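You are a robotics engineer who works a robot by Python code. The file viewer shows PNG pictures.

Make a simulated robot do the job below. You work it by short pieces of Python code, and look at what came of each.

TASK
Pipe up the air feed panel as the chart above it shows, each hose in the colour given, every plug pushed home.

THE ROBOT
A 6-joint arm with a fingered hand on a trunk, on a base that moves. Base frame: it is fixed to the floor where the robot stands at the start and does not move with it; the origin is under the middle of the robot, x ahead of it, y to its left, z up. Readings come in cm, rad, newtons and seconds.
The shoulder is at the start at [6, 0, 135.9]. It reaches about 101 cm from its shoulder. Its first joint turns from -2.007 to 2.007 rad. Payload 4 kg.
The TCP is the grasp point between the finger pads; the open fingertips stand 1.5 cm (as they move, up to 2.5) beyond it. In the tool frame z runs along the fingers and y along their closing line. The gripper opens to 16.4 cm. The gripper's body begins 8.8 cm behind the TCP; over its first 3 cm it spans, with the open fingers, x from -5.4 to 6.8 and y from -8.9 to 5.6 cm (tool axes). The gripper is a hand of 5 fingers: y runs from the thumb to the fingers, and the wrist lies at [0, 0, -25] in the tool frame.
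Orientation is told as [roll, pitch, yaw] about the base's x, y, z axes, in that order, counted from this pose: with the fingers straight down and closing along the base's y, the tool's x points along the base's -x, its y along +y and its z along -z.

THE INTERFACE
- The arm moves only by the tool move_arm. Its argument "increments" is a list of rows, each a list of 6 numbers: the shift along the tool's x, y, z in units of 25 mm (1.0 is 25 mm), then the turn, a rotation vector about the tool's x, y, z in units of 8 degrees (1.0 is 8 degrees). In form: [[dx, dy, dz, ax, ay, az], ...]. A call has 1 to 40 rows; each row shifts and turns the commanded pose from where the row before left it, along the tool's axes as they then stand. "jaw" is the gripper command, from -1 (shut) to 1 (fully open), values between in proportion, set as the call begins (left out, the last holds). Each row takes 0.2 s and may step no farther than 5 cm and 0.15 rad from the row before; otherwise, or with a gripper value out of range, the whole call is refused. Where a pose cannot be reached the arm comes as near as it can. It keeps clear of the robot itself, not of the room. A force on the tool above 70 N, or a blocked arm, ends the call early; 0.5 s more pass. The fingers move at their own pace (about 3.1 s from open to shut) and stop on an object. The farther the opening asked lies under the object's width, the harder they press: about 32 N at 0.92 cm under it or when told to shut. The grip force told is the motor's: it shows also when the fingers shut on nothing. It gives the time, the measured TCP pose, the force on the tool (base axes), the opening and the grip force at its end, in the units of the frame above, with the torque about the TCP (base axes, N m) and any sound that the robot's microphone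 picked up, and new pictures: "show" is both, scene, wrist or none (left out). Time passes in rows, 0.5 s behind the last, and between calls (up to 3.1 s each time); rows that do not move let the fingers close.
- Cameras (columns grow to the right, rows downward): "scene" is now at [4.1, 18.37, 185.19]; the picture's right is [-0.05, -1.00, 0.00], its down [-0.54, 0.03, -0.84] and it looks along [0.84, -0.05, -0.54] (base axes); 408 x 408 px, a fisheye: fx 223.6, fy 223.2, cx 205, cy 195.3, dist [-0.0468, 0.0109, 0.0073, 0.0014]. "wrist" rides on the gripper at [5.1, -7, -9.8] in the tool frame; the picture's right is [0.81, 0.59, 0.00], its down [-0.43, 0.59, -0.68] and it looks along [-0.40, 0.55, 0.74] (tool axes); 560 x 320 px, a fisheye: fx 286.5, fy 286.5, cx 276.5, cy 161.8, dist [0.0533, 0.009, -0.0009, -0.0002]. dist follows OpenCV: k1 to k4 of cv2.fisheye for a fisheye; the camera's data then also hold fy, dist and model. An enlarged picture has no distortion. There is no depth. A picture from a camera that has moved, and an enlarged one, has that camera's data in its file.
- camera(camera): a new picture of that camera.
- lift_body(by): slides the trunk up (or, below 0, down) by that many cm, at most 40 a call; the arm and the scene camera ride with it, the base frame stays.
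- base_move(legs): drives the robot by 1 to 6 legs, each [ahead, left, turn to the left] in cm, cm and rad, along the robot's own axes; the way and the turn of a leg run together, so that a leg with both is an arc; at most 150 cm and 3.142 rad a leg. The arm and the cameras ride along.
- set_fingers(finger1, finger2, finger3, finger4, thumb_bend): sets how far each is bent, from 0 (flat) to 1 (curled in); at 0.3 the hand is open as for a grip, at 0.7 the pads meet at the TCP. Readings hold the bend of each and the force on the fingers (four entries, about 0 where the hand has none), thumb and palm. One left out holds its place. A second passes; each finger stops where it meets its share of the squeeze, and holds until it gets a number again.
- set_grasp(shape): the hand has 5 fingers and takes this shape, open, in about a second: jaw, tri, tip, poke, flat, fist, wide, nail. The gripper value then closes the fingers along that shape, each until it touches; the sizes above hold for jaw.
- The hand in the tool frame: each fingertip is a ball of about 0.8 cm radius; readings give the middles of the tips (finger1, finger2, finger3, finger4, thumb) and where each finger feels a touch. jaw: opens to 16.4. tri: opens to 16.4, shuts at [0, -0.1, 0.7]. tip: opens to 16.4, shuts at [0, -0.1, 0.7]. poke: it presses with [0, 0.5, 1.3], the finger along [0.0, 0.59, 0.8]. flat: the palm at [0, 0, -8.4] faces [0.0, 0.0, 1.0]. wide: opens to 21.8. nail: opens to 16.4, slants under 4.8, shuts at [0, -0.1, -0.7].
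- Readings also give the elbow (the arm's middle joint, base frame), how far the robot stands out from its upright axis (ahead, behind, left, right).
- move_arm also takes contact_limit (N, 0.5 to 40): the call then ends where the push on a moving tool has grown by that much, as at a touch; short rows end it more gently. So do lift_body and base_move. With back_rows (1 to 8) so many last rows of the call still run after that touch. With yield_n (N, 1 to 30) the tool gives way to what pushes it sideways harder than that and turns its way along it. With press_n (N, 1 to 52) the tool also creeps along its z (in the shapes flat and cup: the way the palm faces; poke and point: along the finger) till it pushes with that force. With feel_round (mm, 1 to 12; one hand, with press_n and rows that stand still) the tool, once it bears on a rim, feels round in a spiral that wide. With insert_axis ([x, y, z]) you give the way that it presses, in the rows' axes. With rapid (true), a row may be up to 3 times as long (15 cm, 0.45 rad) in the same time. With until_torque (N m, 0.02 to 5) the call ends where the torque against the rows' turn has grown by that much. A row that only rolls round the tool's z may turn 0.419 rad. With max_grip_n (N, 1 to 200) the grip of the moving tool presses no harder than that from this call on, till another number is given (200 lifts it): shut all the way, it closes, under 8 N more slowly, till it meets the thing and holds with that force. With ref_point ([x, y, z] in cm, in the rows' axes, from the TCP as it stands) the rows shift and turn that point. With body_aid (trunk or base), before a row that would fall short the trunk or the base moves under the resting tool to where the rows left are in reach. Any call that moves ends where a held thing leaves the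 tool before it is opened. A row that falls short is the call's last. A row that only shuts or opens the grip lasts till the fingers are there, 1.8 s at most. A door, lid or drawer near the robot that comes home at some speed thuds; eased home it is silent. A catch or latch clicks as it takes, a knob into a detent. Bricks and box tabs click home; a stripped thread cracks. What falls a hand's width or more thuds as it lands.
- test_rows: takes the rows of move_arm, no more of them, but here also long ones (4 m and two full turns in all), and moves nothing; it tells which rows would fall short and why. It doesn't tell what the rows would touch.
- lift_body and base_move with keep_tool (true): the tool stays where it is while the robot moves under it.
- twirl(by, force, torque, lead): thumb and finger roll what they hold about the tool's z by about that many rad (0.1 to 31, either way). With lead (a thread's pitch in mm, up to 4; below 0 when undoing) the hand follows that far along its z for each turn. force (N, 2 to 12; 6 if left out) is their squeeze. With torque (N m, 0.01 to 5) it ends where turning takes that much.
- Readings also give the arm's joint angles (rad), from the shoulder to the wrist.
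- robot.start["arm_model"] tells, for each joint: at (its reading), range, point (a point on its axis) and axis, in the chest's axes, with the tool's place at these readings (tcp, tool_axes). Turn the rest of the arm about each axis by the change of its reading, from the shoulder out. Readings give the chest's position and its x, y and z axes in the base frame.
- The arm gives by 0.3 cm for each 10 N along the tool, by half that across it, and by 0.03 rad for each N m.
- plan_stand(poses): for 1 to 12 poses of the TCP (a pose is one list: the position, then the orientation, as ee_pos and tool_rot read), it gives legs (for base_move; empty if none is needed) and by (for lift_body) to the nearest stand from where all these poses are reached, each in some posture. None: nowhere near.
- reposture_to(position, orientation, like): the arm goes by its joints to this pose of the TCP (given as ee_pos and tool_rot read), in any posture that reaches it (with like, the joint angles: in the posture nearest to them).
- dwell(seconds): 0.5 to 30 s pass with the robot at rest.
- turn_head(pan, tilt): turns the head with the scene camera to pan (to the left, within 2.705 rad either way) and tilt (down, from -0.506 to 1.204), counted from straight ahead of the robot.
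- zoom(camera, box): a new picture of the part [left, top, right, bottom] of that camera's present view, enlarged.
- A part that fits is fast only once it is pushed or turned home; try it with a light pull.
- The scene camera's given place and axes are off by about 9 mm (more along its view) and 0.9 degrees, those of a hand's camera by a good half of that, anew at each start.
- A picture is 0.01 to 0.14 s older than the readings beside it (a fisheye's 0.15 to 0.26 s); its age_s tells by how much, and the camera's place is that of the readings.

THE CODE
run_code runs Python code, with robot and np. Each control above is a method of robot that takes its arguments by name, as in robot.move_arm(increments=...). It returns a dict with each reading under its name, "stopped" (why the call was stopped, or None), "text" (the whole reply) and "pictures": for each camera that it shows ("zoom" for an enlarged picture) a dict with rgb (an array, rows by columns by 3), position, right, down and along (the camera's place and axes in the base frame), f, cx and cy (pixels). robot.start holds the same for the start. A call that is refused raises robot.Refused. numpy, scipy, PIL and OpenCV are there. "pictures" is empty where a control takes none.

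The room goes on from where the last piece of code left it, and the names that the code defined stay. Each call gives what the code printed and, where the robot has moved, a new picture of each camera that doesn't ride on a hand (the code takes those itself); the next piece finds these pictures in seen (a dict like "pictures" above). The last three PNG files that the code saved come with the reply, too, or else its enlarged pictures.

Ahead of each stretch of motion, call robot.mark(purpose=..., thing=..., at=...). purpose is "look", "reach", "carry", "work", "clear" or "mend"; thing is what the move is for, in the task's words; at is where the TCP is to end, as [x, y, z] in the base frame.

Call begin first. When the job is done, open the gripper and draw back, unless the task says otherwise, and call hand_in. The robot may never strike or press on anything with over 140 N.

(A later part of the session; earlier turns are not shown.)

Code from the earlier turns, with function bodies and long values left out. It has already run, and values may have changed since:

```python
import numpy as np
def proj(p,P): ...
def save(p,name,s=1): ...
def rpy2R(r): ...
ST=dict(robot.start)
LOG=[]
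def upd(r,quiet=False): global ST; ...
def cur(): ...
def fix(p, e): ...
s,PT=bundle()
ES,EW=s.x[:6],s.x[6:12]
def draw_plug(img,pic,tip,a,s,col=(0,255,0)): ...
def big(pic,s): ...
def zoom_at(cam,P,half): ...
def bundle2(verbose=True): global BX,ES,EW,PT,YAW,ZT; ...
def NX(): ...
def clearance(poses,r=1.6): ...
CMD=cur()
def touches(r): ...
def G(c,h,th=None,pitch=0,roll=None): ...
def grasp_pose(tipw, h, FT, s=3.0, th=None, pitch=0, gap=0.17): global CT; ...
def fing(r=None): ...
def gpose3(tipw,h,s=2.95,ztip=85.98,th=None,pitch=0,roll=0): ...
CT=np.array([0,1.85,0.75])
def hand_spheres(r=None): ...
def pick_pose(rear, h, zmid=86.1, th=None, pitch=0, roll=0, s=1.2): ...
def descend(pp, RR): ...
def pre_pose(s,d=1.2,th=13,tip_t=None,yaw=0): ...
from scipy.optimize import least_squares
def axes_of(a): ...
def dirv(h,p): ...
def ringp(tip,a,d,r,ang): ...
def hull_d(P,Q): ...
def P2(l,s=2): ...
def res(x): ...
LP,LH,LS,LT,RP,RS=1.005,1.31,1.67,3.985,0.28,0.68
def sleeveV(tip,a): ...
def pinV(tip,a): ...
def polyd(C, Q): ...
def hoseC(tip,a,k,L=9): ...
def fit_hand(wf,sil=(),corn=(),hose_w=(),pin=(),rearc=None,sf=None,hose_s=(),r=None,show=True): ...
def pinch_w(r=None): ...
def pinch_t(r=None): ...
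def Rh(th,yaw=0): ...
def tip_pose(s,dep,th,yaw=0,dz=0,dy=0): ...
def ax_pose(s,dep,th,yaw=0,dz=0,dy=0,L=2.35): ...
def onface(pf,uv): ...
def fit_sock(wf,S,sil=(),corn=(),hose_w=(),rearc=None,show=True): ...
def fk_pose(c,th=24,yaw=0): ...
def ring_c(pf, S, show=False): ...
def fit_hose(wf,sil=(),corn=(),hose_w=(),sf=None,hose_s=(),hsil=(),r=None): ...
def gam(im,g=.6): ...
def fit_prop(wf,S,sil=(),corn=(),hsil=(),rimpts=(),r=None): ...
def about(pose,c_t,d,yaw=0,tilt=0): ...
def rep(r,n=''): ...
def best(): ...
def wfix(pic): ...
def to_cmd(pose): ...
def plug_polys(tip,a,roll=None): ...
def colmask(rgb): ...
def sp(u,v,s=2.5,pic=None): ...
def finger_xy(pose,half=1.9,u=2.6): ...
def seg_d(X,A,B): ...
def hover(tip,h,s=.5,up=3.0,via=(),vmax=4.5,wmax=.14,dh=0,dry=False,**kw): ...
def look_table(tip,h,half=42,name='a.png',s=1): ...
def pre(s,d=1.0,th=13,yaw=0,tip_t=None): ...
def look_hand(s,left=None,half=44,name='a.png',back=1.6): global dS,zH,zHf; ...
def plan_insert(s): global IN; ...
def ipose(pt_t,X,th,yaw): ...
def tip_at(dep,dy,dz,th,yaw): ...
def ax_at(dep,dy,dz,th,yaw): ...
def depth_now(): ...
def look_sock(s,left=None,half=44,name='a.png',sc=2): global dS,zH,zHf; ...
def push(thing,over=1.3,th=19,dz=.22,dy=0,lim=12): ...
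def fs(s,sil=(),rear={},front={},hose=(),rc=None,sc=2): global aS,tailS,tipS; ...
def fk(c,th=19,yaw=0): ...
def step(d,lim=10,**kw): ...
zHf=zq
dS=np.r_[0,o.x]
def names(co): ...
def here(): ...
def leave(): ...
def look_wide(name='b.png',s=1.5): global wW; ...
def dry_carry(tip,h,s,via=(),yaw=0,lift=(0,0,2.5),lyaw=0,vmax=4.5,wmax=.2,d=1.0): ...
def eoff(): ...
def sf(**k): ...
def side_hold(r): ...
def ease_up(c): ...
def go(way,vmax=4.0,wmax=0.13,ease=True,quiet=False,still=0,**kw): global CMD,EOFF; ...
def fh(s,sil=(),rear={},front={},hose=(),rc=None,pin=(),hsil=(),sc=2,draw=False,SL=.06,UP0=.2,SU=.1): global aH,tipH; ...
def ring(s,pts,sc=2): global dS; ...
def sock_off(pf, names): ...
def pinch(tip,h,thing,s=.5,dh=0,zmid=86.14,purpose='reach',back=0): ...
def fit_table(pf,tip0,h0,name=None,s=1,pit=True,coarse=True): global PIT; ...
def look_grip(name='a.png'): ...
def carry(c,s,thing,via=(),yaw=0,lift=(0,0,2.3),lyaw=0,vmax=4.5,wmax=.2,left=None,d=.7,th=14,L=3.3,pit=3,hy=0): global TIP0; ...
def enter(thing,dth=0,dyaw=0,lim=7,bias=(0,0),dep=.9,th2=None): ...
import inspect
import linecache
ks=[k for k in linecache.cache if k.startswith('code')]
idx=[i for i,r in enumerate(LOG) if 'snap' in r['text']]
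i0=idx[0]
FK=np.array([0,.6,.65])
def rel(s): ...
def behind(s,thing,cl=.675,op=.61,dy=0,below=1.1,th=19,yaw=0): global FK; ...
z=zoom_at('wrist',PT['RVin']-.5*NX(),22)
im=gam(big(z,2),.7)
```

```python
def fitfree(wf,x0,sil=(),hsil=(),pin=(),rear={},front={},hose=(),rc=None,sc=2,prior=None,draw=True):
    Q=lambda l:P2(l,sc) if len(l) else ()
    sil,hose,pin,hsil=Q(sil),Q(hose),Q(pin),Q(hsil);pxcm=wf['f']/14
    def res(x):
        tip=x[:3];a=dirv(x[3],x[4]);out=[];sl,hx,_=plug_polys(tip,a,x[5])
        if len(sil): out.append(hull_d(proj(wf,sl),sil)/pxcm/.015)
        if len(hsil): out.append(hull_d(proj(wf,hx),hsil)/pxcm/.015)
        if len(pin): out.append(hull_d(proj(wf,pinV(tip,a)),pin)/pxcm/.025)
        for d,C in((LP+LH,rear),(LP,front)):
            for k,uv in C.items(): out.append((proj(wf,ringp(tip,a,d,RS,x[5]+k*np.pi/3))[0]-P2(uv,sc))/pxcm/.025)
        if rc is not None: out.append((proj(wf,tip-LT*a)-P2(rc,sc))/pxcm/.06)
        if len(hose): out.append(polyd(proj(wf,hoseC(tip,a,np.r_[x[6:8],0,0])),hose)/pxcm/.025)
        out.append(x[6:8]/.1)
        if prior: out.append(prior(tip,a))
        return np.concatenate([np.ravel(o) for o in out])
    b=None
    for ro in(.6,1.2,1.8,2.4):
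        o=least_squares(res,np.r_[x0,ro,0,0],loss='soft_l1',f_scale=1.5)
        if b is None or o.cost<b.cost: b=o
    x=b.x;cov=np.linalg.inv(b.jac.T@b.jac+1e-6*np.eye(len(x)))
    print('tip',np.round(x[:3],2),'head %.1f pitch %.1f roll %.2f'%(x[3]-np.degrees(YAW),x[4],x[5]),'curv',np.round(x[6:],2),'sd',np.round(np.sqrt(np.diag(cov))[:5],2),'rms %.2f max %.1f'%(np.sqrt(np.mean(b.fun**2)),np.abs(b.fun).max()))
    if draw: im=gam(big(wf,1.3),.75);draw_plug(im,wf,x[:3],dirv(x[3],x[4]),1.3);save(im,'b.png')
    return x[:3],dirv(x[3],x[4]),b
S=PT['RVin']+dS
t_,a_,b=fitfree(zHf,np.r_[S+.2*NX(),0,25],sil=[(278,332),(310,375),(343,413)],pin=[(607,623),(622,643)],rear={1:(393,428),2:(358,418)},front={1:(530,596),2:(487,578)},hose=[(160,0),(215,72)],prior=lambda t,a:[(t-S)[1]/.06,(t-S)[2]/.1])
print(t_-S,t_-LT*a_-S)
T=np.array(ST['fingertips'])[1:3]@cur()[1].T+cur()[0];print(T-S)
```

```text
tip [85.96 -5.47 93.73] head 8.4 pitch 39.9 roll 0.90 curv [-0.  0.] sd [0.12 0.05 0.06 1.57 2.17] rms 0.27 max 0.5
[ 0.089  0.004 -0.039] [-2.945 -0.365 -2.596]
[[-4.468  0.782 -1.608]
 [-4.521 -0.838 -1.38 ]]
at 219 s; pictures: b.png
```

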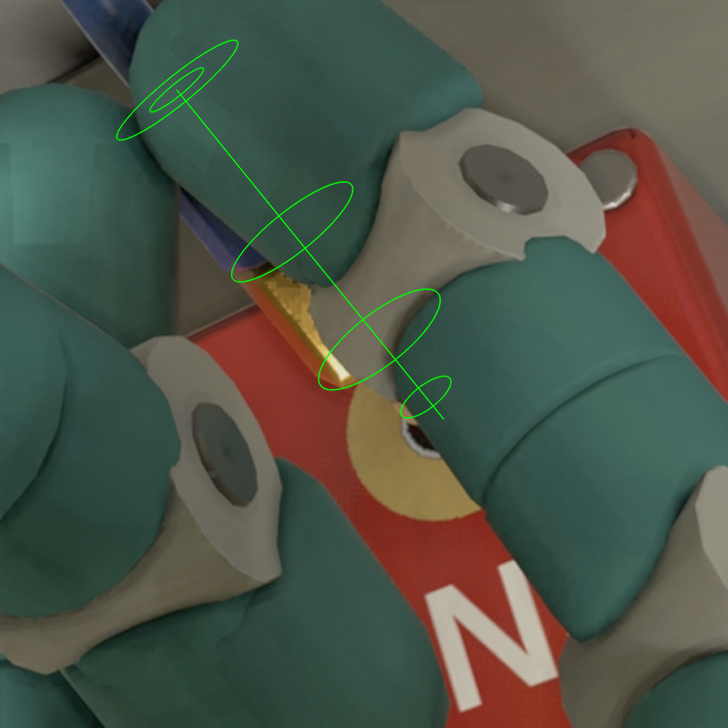

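```python
src=inspect.getsource(enter).replace("max(th2-th,0)","-max(th2-th,0)")
def defn(src,tag=[0]):
    tag[0]+=1;fn='mydef%d'%tag[0];linecache.cache[fn]=(len(src),None,src.splitlines(True),fn);exec(compile(src,fn,'exec'),globals())
defn(src)
def tilt(R=None): return float(np.degrees(np.arcsin((cur()[1] if R is None else R)[2,1])))
print('check',tilt(about((np.zeros(3),Rh(13)),CT,[0,0,0],0,-5)[1]))
tail=t_-LT*a_;l_,u_=axes_of(a_);print(l_,u_)
Pg=tail+.7*a_-.15*u_
Rg=Rh(22,3);E_=cur()[0]-CMD[0]
pg=Pg-Rg@CT-E_;print(pg-CMD[0],clearance([(pg,Rg)],(3.0,11.7)))
robot.mark(purpose='mend',thing='blue hose plug hanging at RETURN VALVE IN',at=[float(x) for x in pg])
r=sf(finger2=.598,finger3=.598)
r=go([(CMD[0]+(pg-CMD[0])*[.35,.9,.15],Rg),(pg,Rg)],vmax=.8,ease=False,contact_limit=3,still=1);print(r['fingertips'][1:3])
look_sock('RVin',None,half=52)
pw=cur()[0]+cur()[1]@CT;print('CT rel',pw-PT['RVin']-dS)
```

```text
check 18.000000000000004
[-0.121  0.993  0.   ] [-0.637 -0.078  0.767]
[ 1.525 -0.337 -1.015] {'table': (5.17, 'f1', 0), 'panel': (3.99, 'f3', 0), 'blocks': (0.59, 'f3', 0), 'barrel': (7.26, 'wrist', 0)}
t 219.8 fingers | stop:  | pos [80.03, -5.48, 92.52] err [ 0.06 -0.03 -0.01] F [-0.5, 0.4, -0.1] ff [0.1, 0.0, 0.0, 0.0, 0.1] j6 0.265 []
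t 221.0 4 | stop:  | pos [81.47, -5.69, 91.63] err [-0.02  0.09  0.12] F [0.1, -0.1, 0.4] ff [0.0, 0.1, 0.0, 0.1, 0.0] j6 0.206 []
[[1.8, 2.39, 0.65], [-1.82, 2.54, 0.73]]
   ring off [ 0.046 -0.169] pts 60 / 77
CT rel [-2.403 -0.237 -1.948]
at 221 s; pictures: scene, a.png
```

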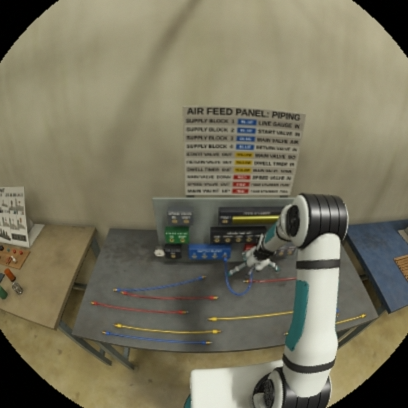

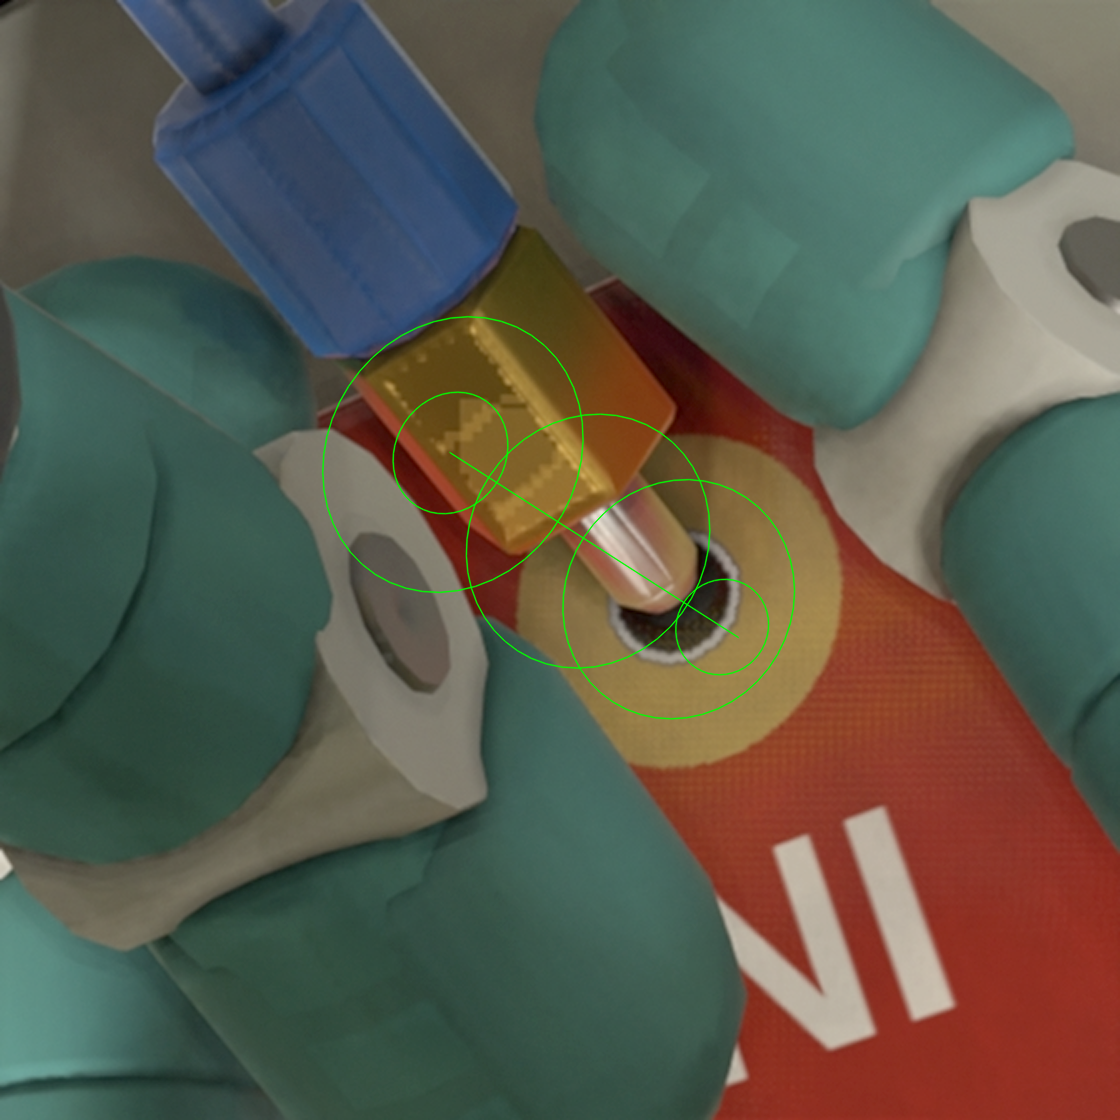

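```python
S=PT['RVin']+dS
ring('RVin',[(517,620),(540,530),(700,435),(790,462),(840,560),(820,665),(740,752),(670,767)]);S=PT['RVin']+dS
t_,a_,b=fitfree(zHf,np.r_[S+.1*NX(),5,38],sil=[(155,150),(163,112),(235,265),(315,355),(357,0),(440,100),(515,205)],pin=[(580,560),(610,598),(665,500),(692,545)],rear={1:(362,375),0:(478,308),-1:(535,230)},front={1:(512,553),0:(612,497),-1:(675,412)},hose=[(195,0),(235,52)],prior=lambda t,a:[((t-S)@NX()-.05)/.15])
tail=t_-LT*a_;l_,u_=axes_of(a_);print(t_-S,tail-S)
e=cur()[0]+cur()[1]@CT-tail;print('CT: from rear %.2f lat %.2f up %.2f'%(e@a_,e@l_,e@u_))
```

```text
ring [ 0.05 -0.17] max 3.7
tip [86.01 -5.44 93.55] head 10.3 pitch 42.0 roll 0.95 curv [ 0.01 -0.  ] sd [0.08 0.04 0.07 1.36 1.97] rms 0.61 max 1.8
[ 0.14  -0.042 -0.007] [-2.784 -0.499 -2.674]
CT: from rear 0.80 lat 0.20 up 0.26
at 221 s; pictures: b.png
```

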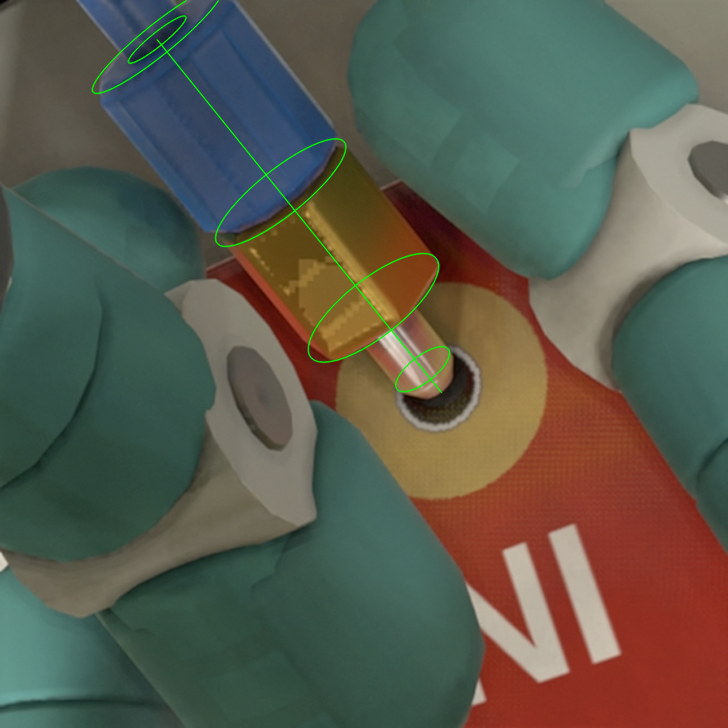

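```python
d=-.2*l_-.36*u_-.08*a_
r=go([(CMD[0]+d,CMD[1])],vmax=.8,ease=False,contact_limit=3)
r=sf(finger2=.705,finger3=.705);print(r['fingertips'][1:3],touches(r),r['bend'])
look_sock('RVin',None,half=52);print(rel('RVin'))
```

```text
t 221.7 1 | stop:  | pos [81.7, -5.98, 91.36] err [-0.   -0.03  0.17] F [-0.5, 0.7, -0.4] ff [0.1, 0.1, 0.8, 0.0, 0.0] j6 0.206 []
t 222.7 fingers | stop:  | pos [81.71, -5.97, 91.34] err [ 0.01 -0.02  0.15] F [0.9, 0.2, -0.3] ff [0.1, 0.1, 0.0, 0.0, 0.0] j6 0.208 []
[[0.54, 0.87, 0.63], [-1.33, 1.74, 0.71]] None [0.0, 0.68, 0.63, 0.02, 1.0]
   ring off [0.054 0.108] pts 30 / 46
[-2.69 -0.93 -2.64]
at 223 s; pictures: scene, a.png
```

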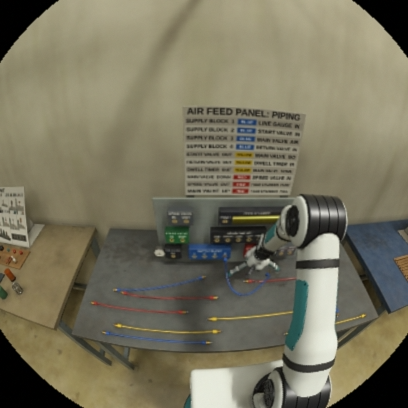

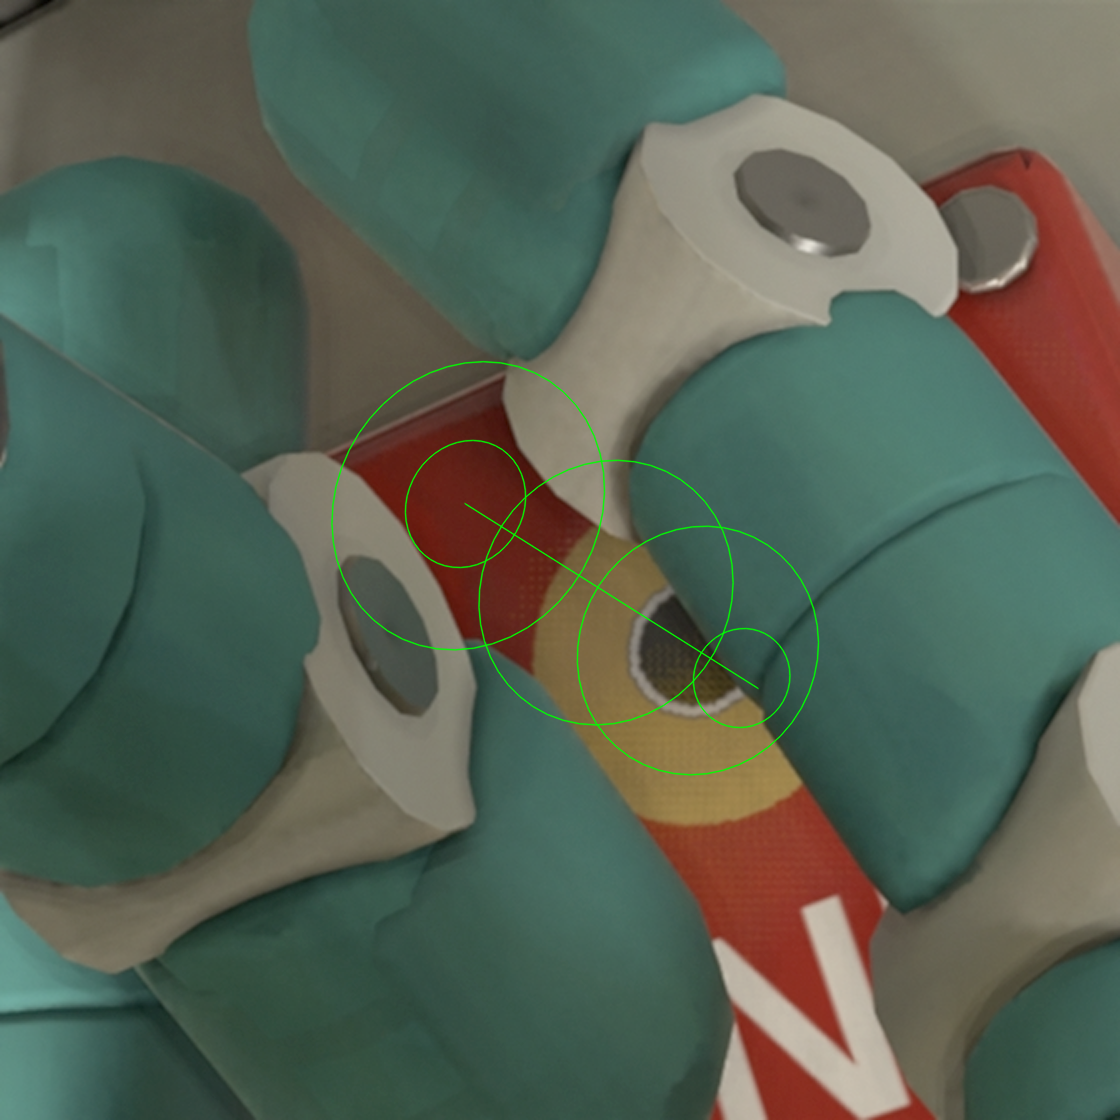

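```python
MISH=['B2 plug fell 8cm','B3 plugs fell x3','B3 plug fell 4th time (from RVin mouth, ~6 cm)','knuckle pressed RV block 11N']
r=upd(robot.dwell(seconds=.5),True);print(r['fingertips'][1:3],r['bend'],r['finger forces'])
look_wide('b.png',2)
z=zoom_at('scene',np.array([76,-2,87.]),42);save(z,'a.png',2.5);zsf=fix(z,ES)
```

```text
[[0.54, 0.65, 0.72], [-1.33, 1.74, 0.71]] [0.0, 0.7, 0.63, 0.02, 1.0] [0.0, 0.0, 0.1, 0.1, 0.1, 0.0]
at 223 s; pictures: scene, b.png, a.png
```

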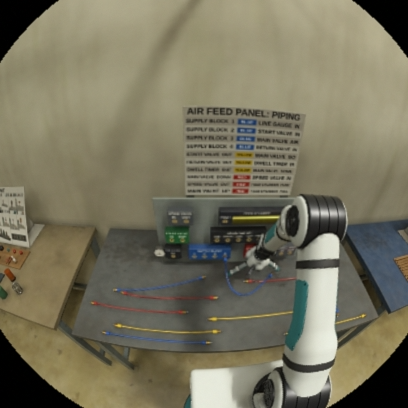

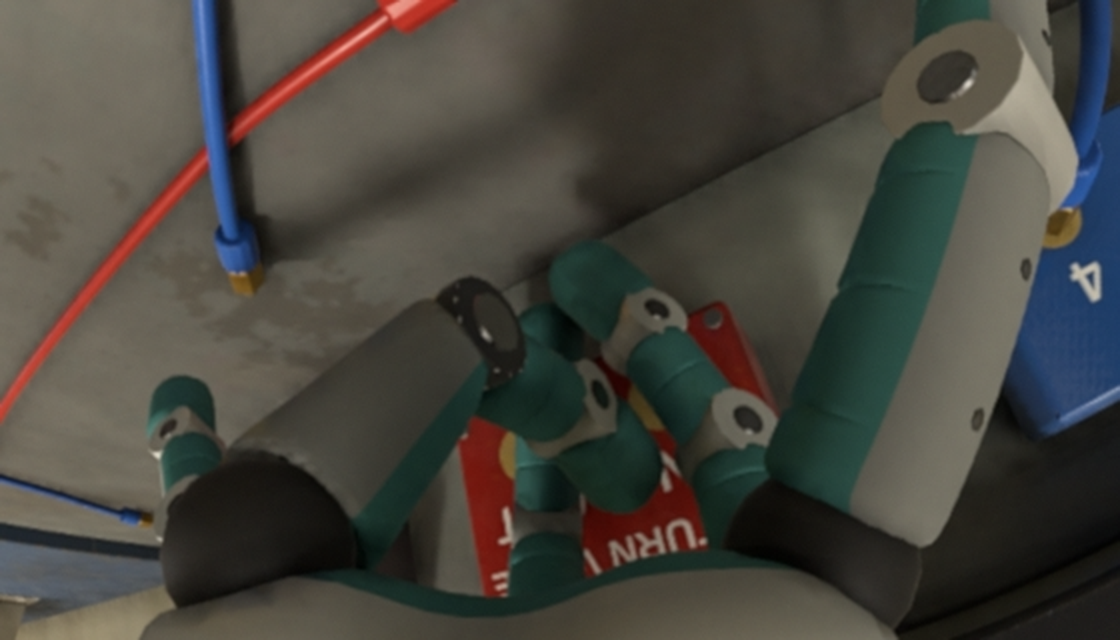

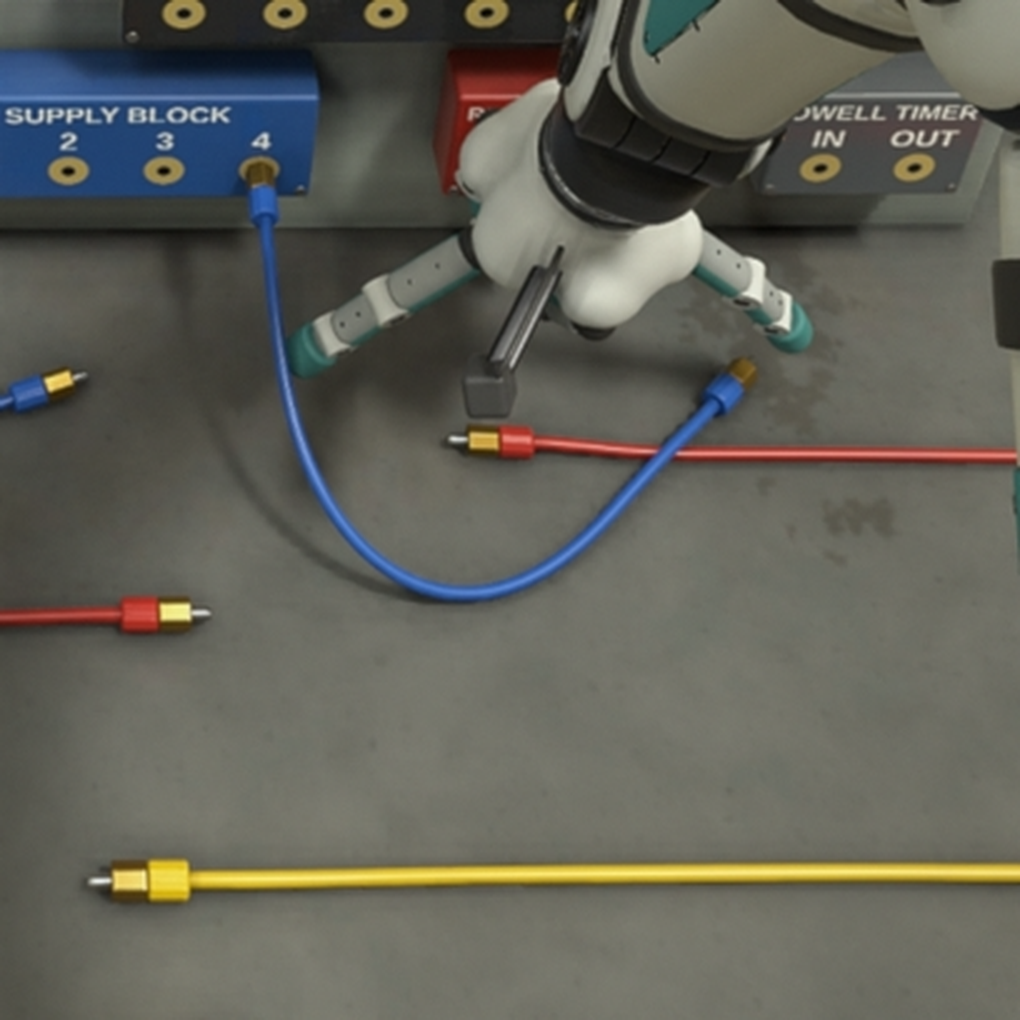

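```python
for i,r in enumerate(LOG[:113]):
    pw=pinch_w(r)-PT['S4']
    if np.linalg.norm(pw)<6.5:
        R_=rpy2R(r['tool_rot']);t=touches(r) or [None]*5
        print(i,r['clock'],'pw',np.round(pw,2),'tcp',np.round(np.array(r['ee_pos'])-PT['S4'],2),'th %.0f'%tilt(R_),'F',r['wrist_force'],r['bend'][1:3],r['fingertips'][1:3],r['finger forces'][1:3],t[1:3],(r['stopped'] or '')[14:40])
```

```text
73 112.1 pw [-4.23  0.1   0.28] tcp [-5.53  0.19  1.03] th 13 F [-0.1, 1.0, -0.5] [0.65, 0.64] [[1.02, 1.01, 1.01], [-1.17, 1.21, 1.02]] [4.7, 5.0] [[0.32, 1.0, 1.41], [-0.53, 1.08, 1.22]] 
74 114.0 pw [-2.11 -0.12 -0.02] tcp [-3.26  0.1   0.68] th 17 F [-2.9, 0.2, -1.0] [0.66, 0.65] [[0.95, 0.83, 1.0], [-1.2, 1.01, 1.01]] [5.3, 5.8] [[0.41, 0.92, 1.21], [-0.58, 0.9, 1.26]] 
75 115.2 pw [-2.    0.05  0.31] tcp [-2.84  0.27  0.81] th 24 F [-6.6, -0.4, -0.1] [0.68, 0.67] [[0.86, 0.5, 0.83], [-1.23, 0.66, 0.76]] [6.3, 6.4] [[0.33, 0.52, 1.08], [-0.56, 0.52, 0.96]] 
76 116.6 pw [-1.27  0.08  1.02] tcp [-2.03  0.17  1.54] th 24 F [-10.0, 0.9, 2.4] [0.69, 0.68] [[0.84, 0.52, 0.82], [-0.96, 0.45, 0.76]] [8.0, 10.2] [[0.33, 0.69, 1.68], [-2.06, 2.96, -1.37]] 
77 117.7 pw [-1.95 -0.14  1.48] tcp [-3.1  -0.01  1.91] th 24 F [-0.2, -0.2, -0.4] [0.67, 0.67] [[0.53, 0.9, 0.92], [-0.72, 0.86, 0.82]] [0.0, 0.0] [None, None]  4: the held thing left th
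78 119.0 pw [-1.52 -0.09  2.17] tcp [-3.59 -0.1   1.85] th 24 F [-11.2, -0.6, 0.4] [0.62, 0.62] [[1.61, 2.09, 0.67], [-1.49, 1.96, 0.45]] [4.9, 4.9] [[2.63, 4.18, -0.51], [-2.38, 4.23, -0.54]] 
79 120.2 pw [-2.86 -0.18  1.56] tcp [-5.17 -0.14  1.19] th 24 F [0.1, -0.1, 0.0] [0.6, 0.6] [[1.67, 2.21, 0.61], [-1.7, 2.33, 0.6]] [0.1, 0.0] [None, None]  4: the held thing left th
80 121.2 pw [-3.44 -0.34 -0.99] tcp [-5.78 -0.42 -1.4 ] th 24 F [-0.1, 0.5, -0.4] [0.6, 0.6] [[1.73, 2.29, 0.57], [-1.7, 2.33, 0.6]] [0.0, 0.0] [None, None] 
81 122.4 pw [-4.43 -0.4  -1.57] tcp [-5.8  -0.43 -1.41] th 24 F [0.3, 0.1, 0.6] [0.68, 0.66] [[0.88, 1.11, 0.66], [-0.9, 1.27, 0.75]] [0.0, 0.0] [None, None] 
82 124.2 pw [-2.72  0.11 -0.92] tcp [-4.51  0.   -0.9 ] th 24 F [-1.0, -0.7, 0.8] [0.63, 0.67] [[1.02, 1.91, 0.96], [-0.9, 1.35, 0.54]] [1.8, 2.8] [[0.6, 2.08, 0.42], [-0.42, 1.72, 0.13]] 
83 125.4 pw [-1.98  0.19 -0.3 ] tcp [-4.37  0.2  -0.67] th 24 F [-0.7, -0.4, 0.0] [0.6, 0.6] [[1.56, 2.24, 0.68], [-1.71, 2.44, 0.59]] [0.1, 0.1] [None, None] 
84 126.1 pw [-3.27  0.12 -0.24] tcp [-5.63  0.07 -0.58] th 24 F [-0.2, 0.5, 0.3] [0.6, 0.6] [[1.59, 2.29, 0.73], [-1.63, 2.31, 0.58]] [0.1, 0.1] [None, None] 
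85 127.4 pw [-4.74  0.31 -0.91] tcp [-5.69  0.14 -0.58] th 24 F [0.1, -0.5, 0.1] [0.68, 0.69] [[0.94, 0.73, 0.69], [-0.66, 0.75, 0.68]] [2.0, 1.5] [[0.67, 1.41, 0.92], [-0.54, 1.42, 0.87]] 
86 129.4 pw [-4.67 -0.07 -0.04] tcp [-5.62 -0.13  0.31] th 23 F [-5.5, 0.2, -0.5] [0.69, 0.68] [[0.94, 0.73, 0.69], [-0.87, 0.75, 0.71]] [3.2, 3.0] [[0.67, 1.35, 1.06], [-0.56, 1.29, 1.05]]  7: the force on the tool 
87 130.8 pw [-4.47 -0.24  0.17] tcp [-5.75 -0.03  0.28] th 24 F [-0.9, 1.2, 0.0] [0.69, 0.66] [[0.63, 1.15, 0.61], [-1.12, 1.11, 0.61]] [1.0, 1.1] [[0.44, 1.53, 1.17], [-0.83, 1.73, 0.96]] 
88 131.9 pw [-4.49  0.8  -0.02] tcp [-5.8   0.52  0.15] th 24 F [-2.3, -0.5, -0.6] [0.65, 0.69] [[1.19, 1.05, 0.79], [-0.46, 1.19, 0.55]] [0.0, 3.2] [None, [-0.2, 1.68, 1.31]]  4: the held thing left th
89 134.0 pw [-3.3   0.42  0.41] tcp [-5.75  0.55  0.14] th 24 F [-1.1, -1.1, -0.5] [0.59, 0.59] [[1.79, 2.36, 0.76], [-1.74, 2.37, 0.71]] [0.1, 0.1] [None, None] 
93 140.4 pw [-4.2   0.25  0.07] tcp [-5.55  0.34  0.81] th 13 F [0.0, 0.2, -0.4] [0.64, 0.64] [[1.2, 1.08, 1.08], [-1.18, 1.23, 0.96]] [5.3, 5.5] [[0.68, 1.14, 1.04], [-0.7, 1.14, 1.11]] 
94 141.9 pw [-3.18  0.14  0.32] tcp [-4.41  0.19  0.94] th 14 F [-2.3, 0.2, -0.4] [0.65, 0.65] [[1.18, 0.99, 0.85], [-1.14, 1.11, 0.95]] [5.4, 5.8] [[0.57, 1.01, 1.07], [-0.71, 1.02, 1.13]] 
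95 143.5 pw [-1.77  0.05  0.49] tcp [-2.68  0.17  1.02] th 19 F [-3.9, -1.0, -0.3] [0.68, 0.67] [[0.98, 0.58, 0.83], [-1.1, 0.82, 0.75]] [4.2, 5.6] [[0.63, 0.79, 1.6], [-0.77, 0.96, 1.69]] 
96 144.6 pw [-2.84  0.05  1.55] tcp [-3.84  0.15  2.05] th 19 F [0.7, -1.0, 0.0] [0.68, 0.68] [[0.54, 0.75, 0.85], [-0.61, 0.85, 0.74]] [0.0, 0.0] [None, None]  3: the held thing left th
97 145.2 pw [-3.77  0.12  1.44] tcp [-4.78  0.22  1.94] th 19 F [-0.4, 0.6, 0.0] [0.68, 0.68] [[0.54, 0.75, 0.85], [-0.61, 0.85, 0.74]] [0.0, 0.1] [None, None] 
98 146.2 pw [-2.62 -0.01  1.9 ] tcp [-4.75  0.14  1.92] th 19 F [-0.6, -0.1, 0.5] [0.61, 0.61] [[1.48, 2.0, 0.69], [-1.52, 2.03, 0.73]] [0.0, 0.1] [None, None] 
99 147.4 pw [-4.26 -0.1  -0.1 ] tcp [-6.49 -0.19 -0.12] th 19 F [0.2, -0.4, -0.7] [0.61, 0.61] [[1.61, 2.21, 0.71], [-1.52, 2.03, 0.73]] [0.0, 0.1] [None, None] 
100 148.3 pw [-4.86 -0.27 -0.39] tcp [-6.48 -0.19 -0.14] th 19 F [0.4, -0.4, 0.2] [0.65, 0.65] [[0.89, 1.46, 0.72], [-1.12, 1.43, 0.82]] [0.0, 0.0] [None, None] 
101 150.6 pw [-1.8  -0.03  0.31] tcp [-3.72 -0.01  0.46] th 19 F [-6.0, -0.3, 3.6] [0.64, 0.63] [[1.11, 1.7, 0.8], [-1.11, 1.85, 0.74]] [4.2, 4.9] [[0.69, 1.65, 1.37], [-0.58, 1.97, 1.41]] 
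102 151.9 pw [-4.79 -0.09  0.72] tcp [-5.39  0.06  0.84] th 19 F [-0.1, -0.9, 0.1] [0.72, 0.7] [[0.67, 0.43, 0.22], [-0.96, 0.65, 0.39]] [0.1, 0.0] [None, None]  4: the held thing left th
103 152.4 pw [-5.72 -0.19  1.18] tcp [-6.32 -0.04  1.29] th 19 F [-1.5, -0.1, -0.3] [0.72, 0.7] [[0.67, 0.43, 0.22], [-0.96, 0.65, 0.39]] [0.0, 0.0] [None, None] 
104 153.3 pw [-4.53 -0.09  1.21] tcp [-6.27 -0.05  1.27] th 19 F [0.2, 0.7, 0.1] [0.64, 0.64] [[1.18, 1.62, 0.56], [-1.22, 1.64, 0.69]] [0.1, 0.0] [None, None] 
105 155.0 pw [-3.7  -0.03 -0.48] tcp [-5.39  0.03 -0.35] th 19 F [-2.4, 0.0, 0.2] [0.64, 0.64] [[1.19, 1.53, 0.6], [-1.29, 1.59, 0.74]] [1.2, 1.1] [[0.67, 1.86, 0.66], [-0.68, 1.91, 0.72]] 
106 155.7 pw [-4.16  0.11 -0.29] tcp [-6.22  0.07 -0.26] th 19 F [0.4, -0.6, 0.3] [0.62, 0.63] [[1.21, 1.99, 0.75], [-1.08, 1.89, 0.66]] [0.0, 0.1] [None, None] 
107 156.7 pw [-5.03 -0.01 -0.51] tcp [-6.26  0.07 -0.26] th 19 F [-0.1, -0.8, 0.1] [0.67, 0.66] [[0.88, 1.03, 0.55], [-1.02, 1.15, 0.73]] [0.0, 0.0] [None, None] 
108 157.6 pw [-4.97 -0.04 -0.61] tcp [-6.21  0.07 -0.25] th 19 F [1.1, -0.5, -0.1] [0.67, 0.66] [[0.82, 0.97, 0.74], [-1.01, 1.14, 0.75]] [0.0, 0.1] [None, None] 
109 159.1 pw [-4.7   0.16 -0.78] tcp [-5.43  0.17 -0.3 ] th 19 F [-2.2, 0.5, -0.4] [0.7, 0.69] [[0.92, 0.48, 0.61], [-0.93, 0.6, 0.76]] [0.0, 0.0] [None, None]  4: the force on the tool 
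110 159.8 pw [-4.67 -0.07  0.17] tcp [-5.27 -0.05  0.57] th 19 F [-4.9, -0.7, -0.2] [0.7, 0.7] [[0.89, 0.42, 0.54], [-0.92, 0.48, 0.6]] [0.0, 0.0] [None, None] 
111 160.7 pw [-4.33 -0.11  0.33] tcp [-4.9  -0.05  0.67] th 19 F [-4.2, -0.2, -0.5] [0.71, 0.7] [[0.8, 0.4, 0.41], [-0.92, 0.48, 0.6]] [0.0, 0.7] [None, [-0.59, 1.18, 0.98]] 
112 161.8 pw [-3.89  0.02  0.33] tcp [-4.65 -0.13  0.7 ] th 18 F [-13.6, -1.7, 0.5] [0.7, 0.69] [[0.98, 0.41, 0.62], [-0.67, 0.81, 0.56]] [1.0, 11.5] [[0.93, 1.06, 1.2], [-0.25, 1.12, 1.47]]
at 223 s; pictures: none, as the robot has not moved
```

```python
for i,r in enumerate(LOG[:66]):
    if i and ('bend' in r) and np.abs(np.array(r['bend'])-LOG[i-1].get('bend',r['bend'])).max()>.03:
        print(i,r['clock'],r['bend'],r['fingertips'][0],r['fingertips'][3],r['finger forces'])
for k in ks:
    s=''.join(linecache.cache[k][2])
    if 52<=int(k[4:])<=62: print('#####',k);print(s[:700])
```

```text
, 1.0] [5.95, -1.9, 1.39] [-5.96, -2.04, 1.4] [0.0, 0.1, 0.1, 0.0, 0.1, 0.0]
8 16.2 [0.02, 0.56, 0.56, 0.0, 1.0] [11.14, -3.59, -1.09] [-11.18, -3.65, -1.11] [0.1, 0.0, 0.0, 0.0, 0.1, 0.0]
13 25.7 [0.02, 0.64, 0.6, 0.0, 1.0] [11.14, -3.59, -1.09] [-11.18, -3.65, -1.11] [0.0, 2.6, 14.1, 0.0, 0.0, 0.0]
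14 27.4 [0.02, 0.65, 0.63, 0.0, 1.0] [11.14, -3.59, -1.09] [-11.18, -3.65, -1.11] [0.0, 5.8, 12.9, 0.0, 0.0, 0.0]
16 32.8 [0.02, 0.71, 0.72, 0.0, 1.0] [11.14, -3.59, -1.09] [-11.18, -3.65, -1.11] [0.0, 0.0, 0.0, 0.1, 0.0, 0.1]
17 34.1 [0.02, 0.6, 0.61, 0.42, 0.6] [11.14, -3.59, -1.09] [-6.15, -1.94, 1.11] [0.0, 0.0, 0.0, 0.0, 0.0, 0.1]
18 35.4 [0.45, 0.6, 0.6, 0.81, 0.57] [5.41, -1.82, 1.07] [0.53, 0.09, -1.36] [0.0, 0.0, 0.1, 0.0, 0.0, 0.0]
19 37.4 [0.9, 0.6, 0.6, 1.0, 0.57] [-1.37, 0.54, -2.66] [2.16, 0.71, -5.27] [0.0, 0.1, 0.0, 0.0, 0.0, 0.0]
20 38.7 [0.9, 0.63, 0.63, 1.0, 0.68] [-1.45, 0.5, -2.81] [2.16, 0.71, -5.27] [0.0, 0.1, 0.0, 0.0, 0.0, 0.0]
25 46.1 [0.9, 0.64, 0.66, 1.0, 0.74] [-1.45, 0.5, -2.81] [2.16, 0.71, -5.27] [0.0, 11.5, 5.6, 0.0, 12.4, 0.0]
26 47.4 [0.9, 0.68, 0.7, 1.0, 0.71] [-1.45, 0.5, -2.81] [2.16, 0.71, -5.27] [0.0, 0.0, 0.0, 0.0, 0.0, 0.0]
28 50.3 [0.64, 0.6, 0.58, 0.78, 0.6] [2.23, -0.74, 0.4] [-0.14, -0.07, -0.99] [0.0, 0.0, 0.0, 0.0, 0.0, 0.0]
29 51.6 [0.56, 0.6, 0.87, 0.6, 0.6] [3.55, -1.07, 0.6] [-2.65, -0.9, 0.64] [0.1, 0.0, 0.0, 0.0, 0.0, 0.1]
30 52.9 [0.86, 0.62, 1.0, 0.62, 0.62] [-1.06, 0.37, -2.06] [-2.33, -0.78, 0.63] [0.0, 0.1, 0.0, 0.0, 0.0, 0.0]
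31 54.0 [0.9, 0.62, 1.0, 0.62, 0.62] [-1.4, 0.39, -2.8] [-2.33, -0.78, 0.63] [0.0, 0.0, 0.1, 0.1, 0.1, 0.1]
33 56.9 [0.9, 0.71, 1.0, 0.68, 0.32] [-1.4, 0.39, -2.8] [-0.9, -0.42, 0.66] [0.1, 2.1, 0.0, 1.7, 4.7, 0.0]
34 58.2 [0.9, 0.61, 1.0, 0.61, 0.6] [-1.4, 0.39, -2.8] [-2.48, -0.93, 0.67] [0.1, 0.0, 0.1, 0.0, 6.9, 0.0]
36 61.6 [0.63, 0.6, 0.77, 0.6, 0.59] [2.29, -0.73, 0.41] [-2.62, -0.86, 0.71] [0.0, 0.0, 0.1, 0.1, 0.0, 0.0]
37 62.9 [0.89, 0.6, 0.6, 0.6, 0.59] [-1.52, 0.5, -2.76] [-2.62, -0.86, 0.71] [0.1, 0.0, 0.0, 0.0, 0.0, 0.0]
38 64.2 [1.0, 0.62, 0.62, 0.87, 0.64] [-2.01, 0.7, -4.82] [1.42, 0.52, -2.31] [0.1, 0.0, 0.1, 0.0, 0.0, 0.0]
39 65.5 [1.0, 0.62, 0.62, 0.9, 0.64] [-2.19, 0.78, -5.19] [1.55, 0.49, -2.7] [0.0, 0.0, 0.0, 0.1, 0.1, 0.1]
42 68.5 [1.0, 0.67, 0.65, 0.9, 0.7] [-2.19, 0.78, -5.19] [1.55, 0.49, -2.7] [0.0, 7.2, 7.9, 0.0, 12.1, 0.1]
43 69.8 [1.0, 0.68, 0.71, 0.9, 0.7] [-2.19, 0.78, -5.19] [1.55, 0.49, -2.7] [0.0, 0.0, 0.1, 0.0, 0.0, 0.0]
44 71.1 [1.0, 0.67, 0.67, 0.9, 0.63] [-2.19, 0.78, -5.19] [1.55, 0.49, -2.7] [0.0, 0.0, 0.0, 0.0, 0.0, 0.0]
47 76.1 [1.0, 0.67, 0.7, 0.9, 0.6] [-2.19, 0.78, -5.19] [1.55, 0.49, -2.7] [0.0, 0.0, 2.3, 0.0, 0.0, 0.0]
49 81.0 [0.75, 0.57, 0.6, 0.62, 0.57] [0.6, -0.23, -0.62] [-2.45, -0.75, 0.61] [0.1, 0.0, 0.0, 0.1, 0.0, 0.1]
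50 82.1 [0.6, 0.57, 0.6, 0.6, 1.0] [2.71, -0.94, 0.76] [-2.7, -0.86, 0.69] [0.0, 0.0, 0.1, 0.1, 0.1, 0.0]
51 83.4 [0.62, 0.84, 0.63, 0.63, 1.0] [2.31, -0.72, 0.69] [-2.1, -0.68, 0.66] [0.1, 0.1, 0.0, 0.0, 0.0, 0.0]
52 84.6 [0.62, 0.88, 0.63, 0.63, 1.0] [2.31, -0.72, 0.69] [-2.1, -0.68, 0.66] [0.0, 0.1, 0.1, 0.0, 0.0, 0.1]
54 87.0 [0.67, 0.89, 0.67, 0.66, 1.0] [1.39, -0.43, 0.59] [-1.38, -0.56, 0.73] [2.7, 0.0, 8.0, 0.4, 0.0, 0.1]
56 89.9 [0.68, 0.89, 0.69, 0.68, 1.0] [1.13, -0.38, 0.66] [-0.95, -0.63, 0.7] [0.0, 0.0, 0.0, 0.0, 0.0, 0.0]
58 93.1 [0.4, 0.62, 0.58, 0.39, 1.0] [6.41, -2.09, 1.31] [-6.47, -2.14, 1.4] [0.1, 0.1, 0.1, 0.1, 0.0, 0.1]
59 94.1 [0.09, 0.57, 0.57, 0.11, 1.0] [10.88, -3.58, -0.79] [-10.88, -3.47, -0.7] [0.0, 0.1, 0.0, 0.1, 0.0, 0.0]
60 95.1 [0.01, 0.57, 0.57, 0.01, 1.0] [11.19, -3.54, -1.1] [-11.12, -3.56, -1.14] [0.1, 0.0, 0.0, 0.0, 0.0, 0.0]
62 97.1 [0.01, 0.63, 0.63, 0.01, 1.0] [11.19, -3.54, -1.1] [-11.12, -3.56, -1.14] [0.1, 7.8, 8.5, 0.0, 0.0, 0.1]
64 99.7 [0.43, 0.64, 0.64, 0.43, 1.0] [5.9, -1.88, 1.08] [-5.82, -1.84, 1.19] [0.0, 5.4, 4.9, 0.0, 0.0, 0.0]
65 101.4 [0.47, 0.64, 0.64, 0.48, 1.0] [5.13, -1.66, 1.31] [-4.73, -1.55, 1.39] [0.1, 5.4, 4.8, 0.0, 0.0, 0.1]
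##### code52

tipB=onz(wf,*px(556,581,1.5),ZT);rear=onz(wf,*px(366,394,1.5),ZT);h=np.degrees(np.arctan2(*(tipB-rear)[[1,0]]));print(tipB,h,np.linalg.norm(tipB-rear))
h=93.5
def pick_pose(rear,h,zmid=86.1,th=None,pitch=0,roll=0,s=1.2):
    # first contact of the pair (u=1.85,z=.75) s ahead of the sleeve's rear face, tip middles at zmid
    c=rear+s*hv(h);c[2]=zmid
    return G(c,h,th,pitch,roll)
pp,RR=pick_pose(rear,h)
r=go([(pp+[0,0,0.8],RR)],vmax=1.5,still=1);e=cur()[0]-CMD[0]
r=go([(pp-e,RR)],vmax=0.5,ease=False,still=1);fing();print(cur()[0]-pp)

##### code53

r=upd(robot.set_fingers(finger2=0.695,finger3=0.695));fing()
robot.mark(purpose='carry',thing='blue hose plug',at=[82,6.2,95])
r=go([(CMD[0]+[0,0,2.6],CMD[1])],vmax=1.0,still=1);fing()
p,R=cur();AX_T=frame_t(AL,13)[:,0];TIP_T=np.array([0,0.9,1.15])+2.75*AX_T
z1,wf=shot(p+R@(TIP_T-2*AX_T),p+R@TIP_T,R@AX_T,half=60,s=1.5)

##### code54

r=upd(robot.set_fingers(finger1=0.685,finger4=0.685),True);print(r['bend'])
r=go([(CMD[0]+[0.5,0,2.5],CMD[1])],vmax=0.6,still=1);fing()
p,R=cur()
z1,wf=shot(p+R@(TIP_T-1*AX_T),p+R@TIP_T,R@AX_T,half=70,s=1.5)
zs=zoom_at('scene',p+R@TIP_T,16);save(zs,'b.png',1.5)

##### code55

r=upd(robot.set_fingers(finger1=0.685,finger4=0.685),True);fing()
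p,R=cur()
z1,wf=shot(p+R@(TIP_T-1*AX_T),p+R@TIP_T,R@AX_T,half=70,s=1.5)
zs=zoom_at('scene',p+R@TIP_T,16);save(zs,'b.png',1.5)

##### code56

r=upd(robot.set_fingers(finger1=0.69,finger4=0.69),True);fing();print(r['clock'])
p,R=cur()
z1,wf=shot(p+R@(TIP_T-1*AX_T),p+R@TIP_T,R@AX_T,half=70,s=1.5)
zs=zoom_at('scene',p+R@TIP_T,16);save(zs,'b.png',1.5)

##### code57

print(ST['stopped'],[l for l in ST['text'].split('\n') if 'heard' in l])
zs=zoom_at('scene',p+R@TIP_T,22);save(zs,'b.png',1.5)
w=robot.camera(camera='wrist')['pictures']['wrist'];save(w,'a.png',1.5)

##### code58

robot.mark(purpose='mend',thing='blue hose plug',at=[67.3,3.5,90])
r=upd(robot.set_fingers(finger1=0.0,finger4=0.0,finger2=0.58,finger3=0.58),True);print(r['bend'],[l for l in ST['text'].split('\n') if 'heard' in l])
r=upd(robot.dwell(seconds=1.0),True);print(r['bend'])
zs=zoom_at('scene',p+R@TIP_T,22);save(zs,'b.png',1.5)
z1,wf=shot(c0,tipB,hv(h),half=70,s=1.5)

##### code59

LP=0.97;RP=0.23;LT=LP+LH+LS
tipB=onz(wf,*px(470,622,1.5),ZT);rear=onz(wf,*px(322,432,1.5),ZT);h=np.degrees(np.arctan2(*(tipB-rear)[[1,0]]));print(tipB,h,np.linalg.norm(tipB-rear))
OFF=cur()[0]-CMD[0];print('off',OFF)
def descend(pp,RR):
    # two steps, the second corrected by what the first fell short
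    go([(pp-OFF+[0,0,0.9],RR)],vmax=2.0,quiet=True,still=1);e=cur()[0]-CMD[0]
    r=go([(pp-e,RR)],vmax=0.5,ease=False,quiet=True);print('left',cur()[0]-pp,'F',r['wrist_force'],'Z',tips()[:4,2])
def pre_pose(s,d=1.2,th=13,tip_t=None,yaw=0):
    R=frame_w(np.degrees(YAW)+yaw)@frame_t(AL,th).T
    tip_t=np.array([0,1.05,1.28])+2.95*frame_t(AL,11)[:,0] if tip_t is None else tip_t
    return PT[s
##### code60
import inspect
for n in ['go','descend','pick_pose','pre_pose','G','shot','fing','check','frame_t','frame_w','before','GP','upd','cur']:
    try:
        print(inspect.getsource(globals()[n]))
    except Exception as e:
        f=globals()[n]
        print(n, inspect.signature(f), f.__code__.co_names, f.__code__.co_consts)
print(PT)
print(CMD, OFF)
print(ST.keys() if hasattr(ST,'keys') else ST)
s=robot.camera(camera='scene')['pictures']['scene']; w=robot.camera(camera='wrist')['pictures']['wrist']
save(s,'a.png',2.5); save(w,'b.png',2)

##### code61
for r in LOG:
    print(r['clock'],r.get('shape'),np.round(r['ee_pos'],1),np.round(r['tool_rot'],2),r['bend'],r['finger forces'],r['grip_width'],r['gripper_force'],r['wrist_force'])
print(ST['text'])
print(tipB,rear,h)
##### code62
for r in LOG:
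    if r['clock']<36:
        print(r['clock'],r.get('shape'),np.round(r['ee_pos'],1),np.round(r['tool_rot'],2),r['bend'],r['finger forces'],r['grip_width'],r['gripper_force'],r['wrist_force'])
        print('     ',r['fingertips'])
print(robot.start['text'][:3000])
at 223 s; pictures: none, as the robot has not moved
```

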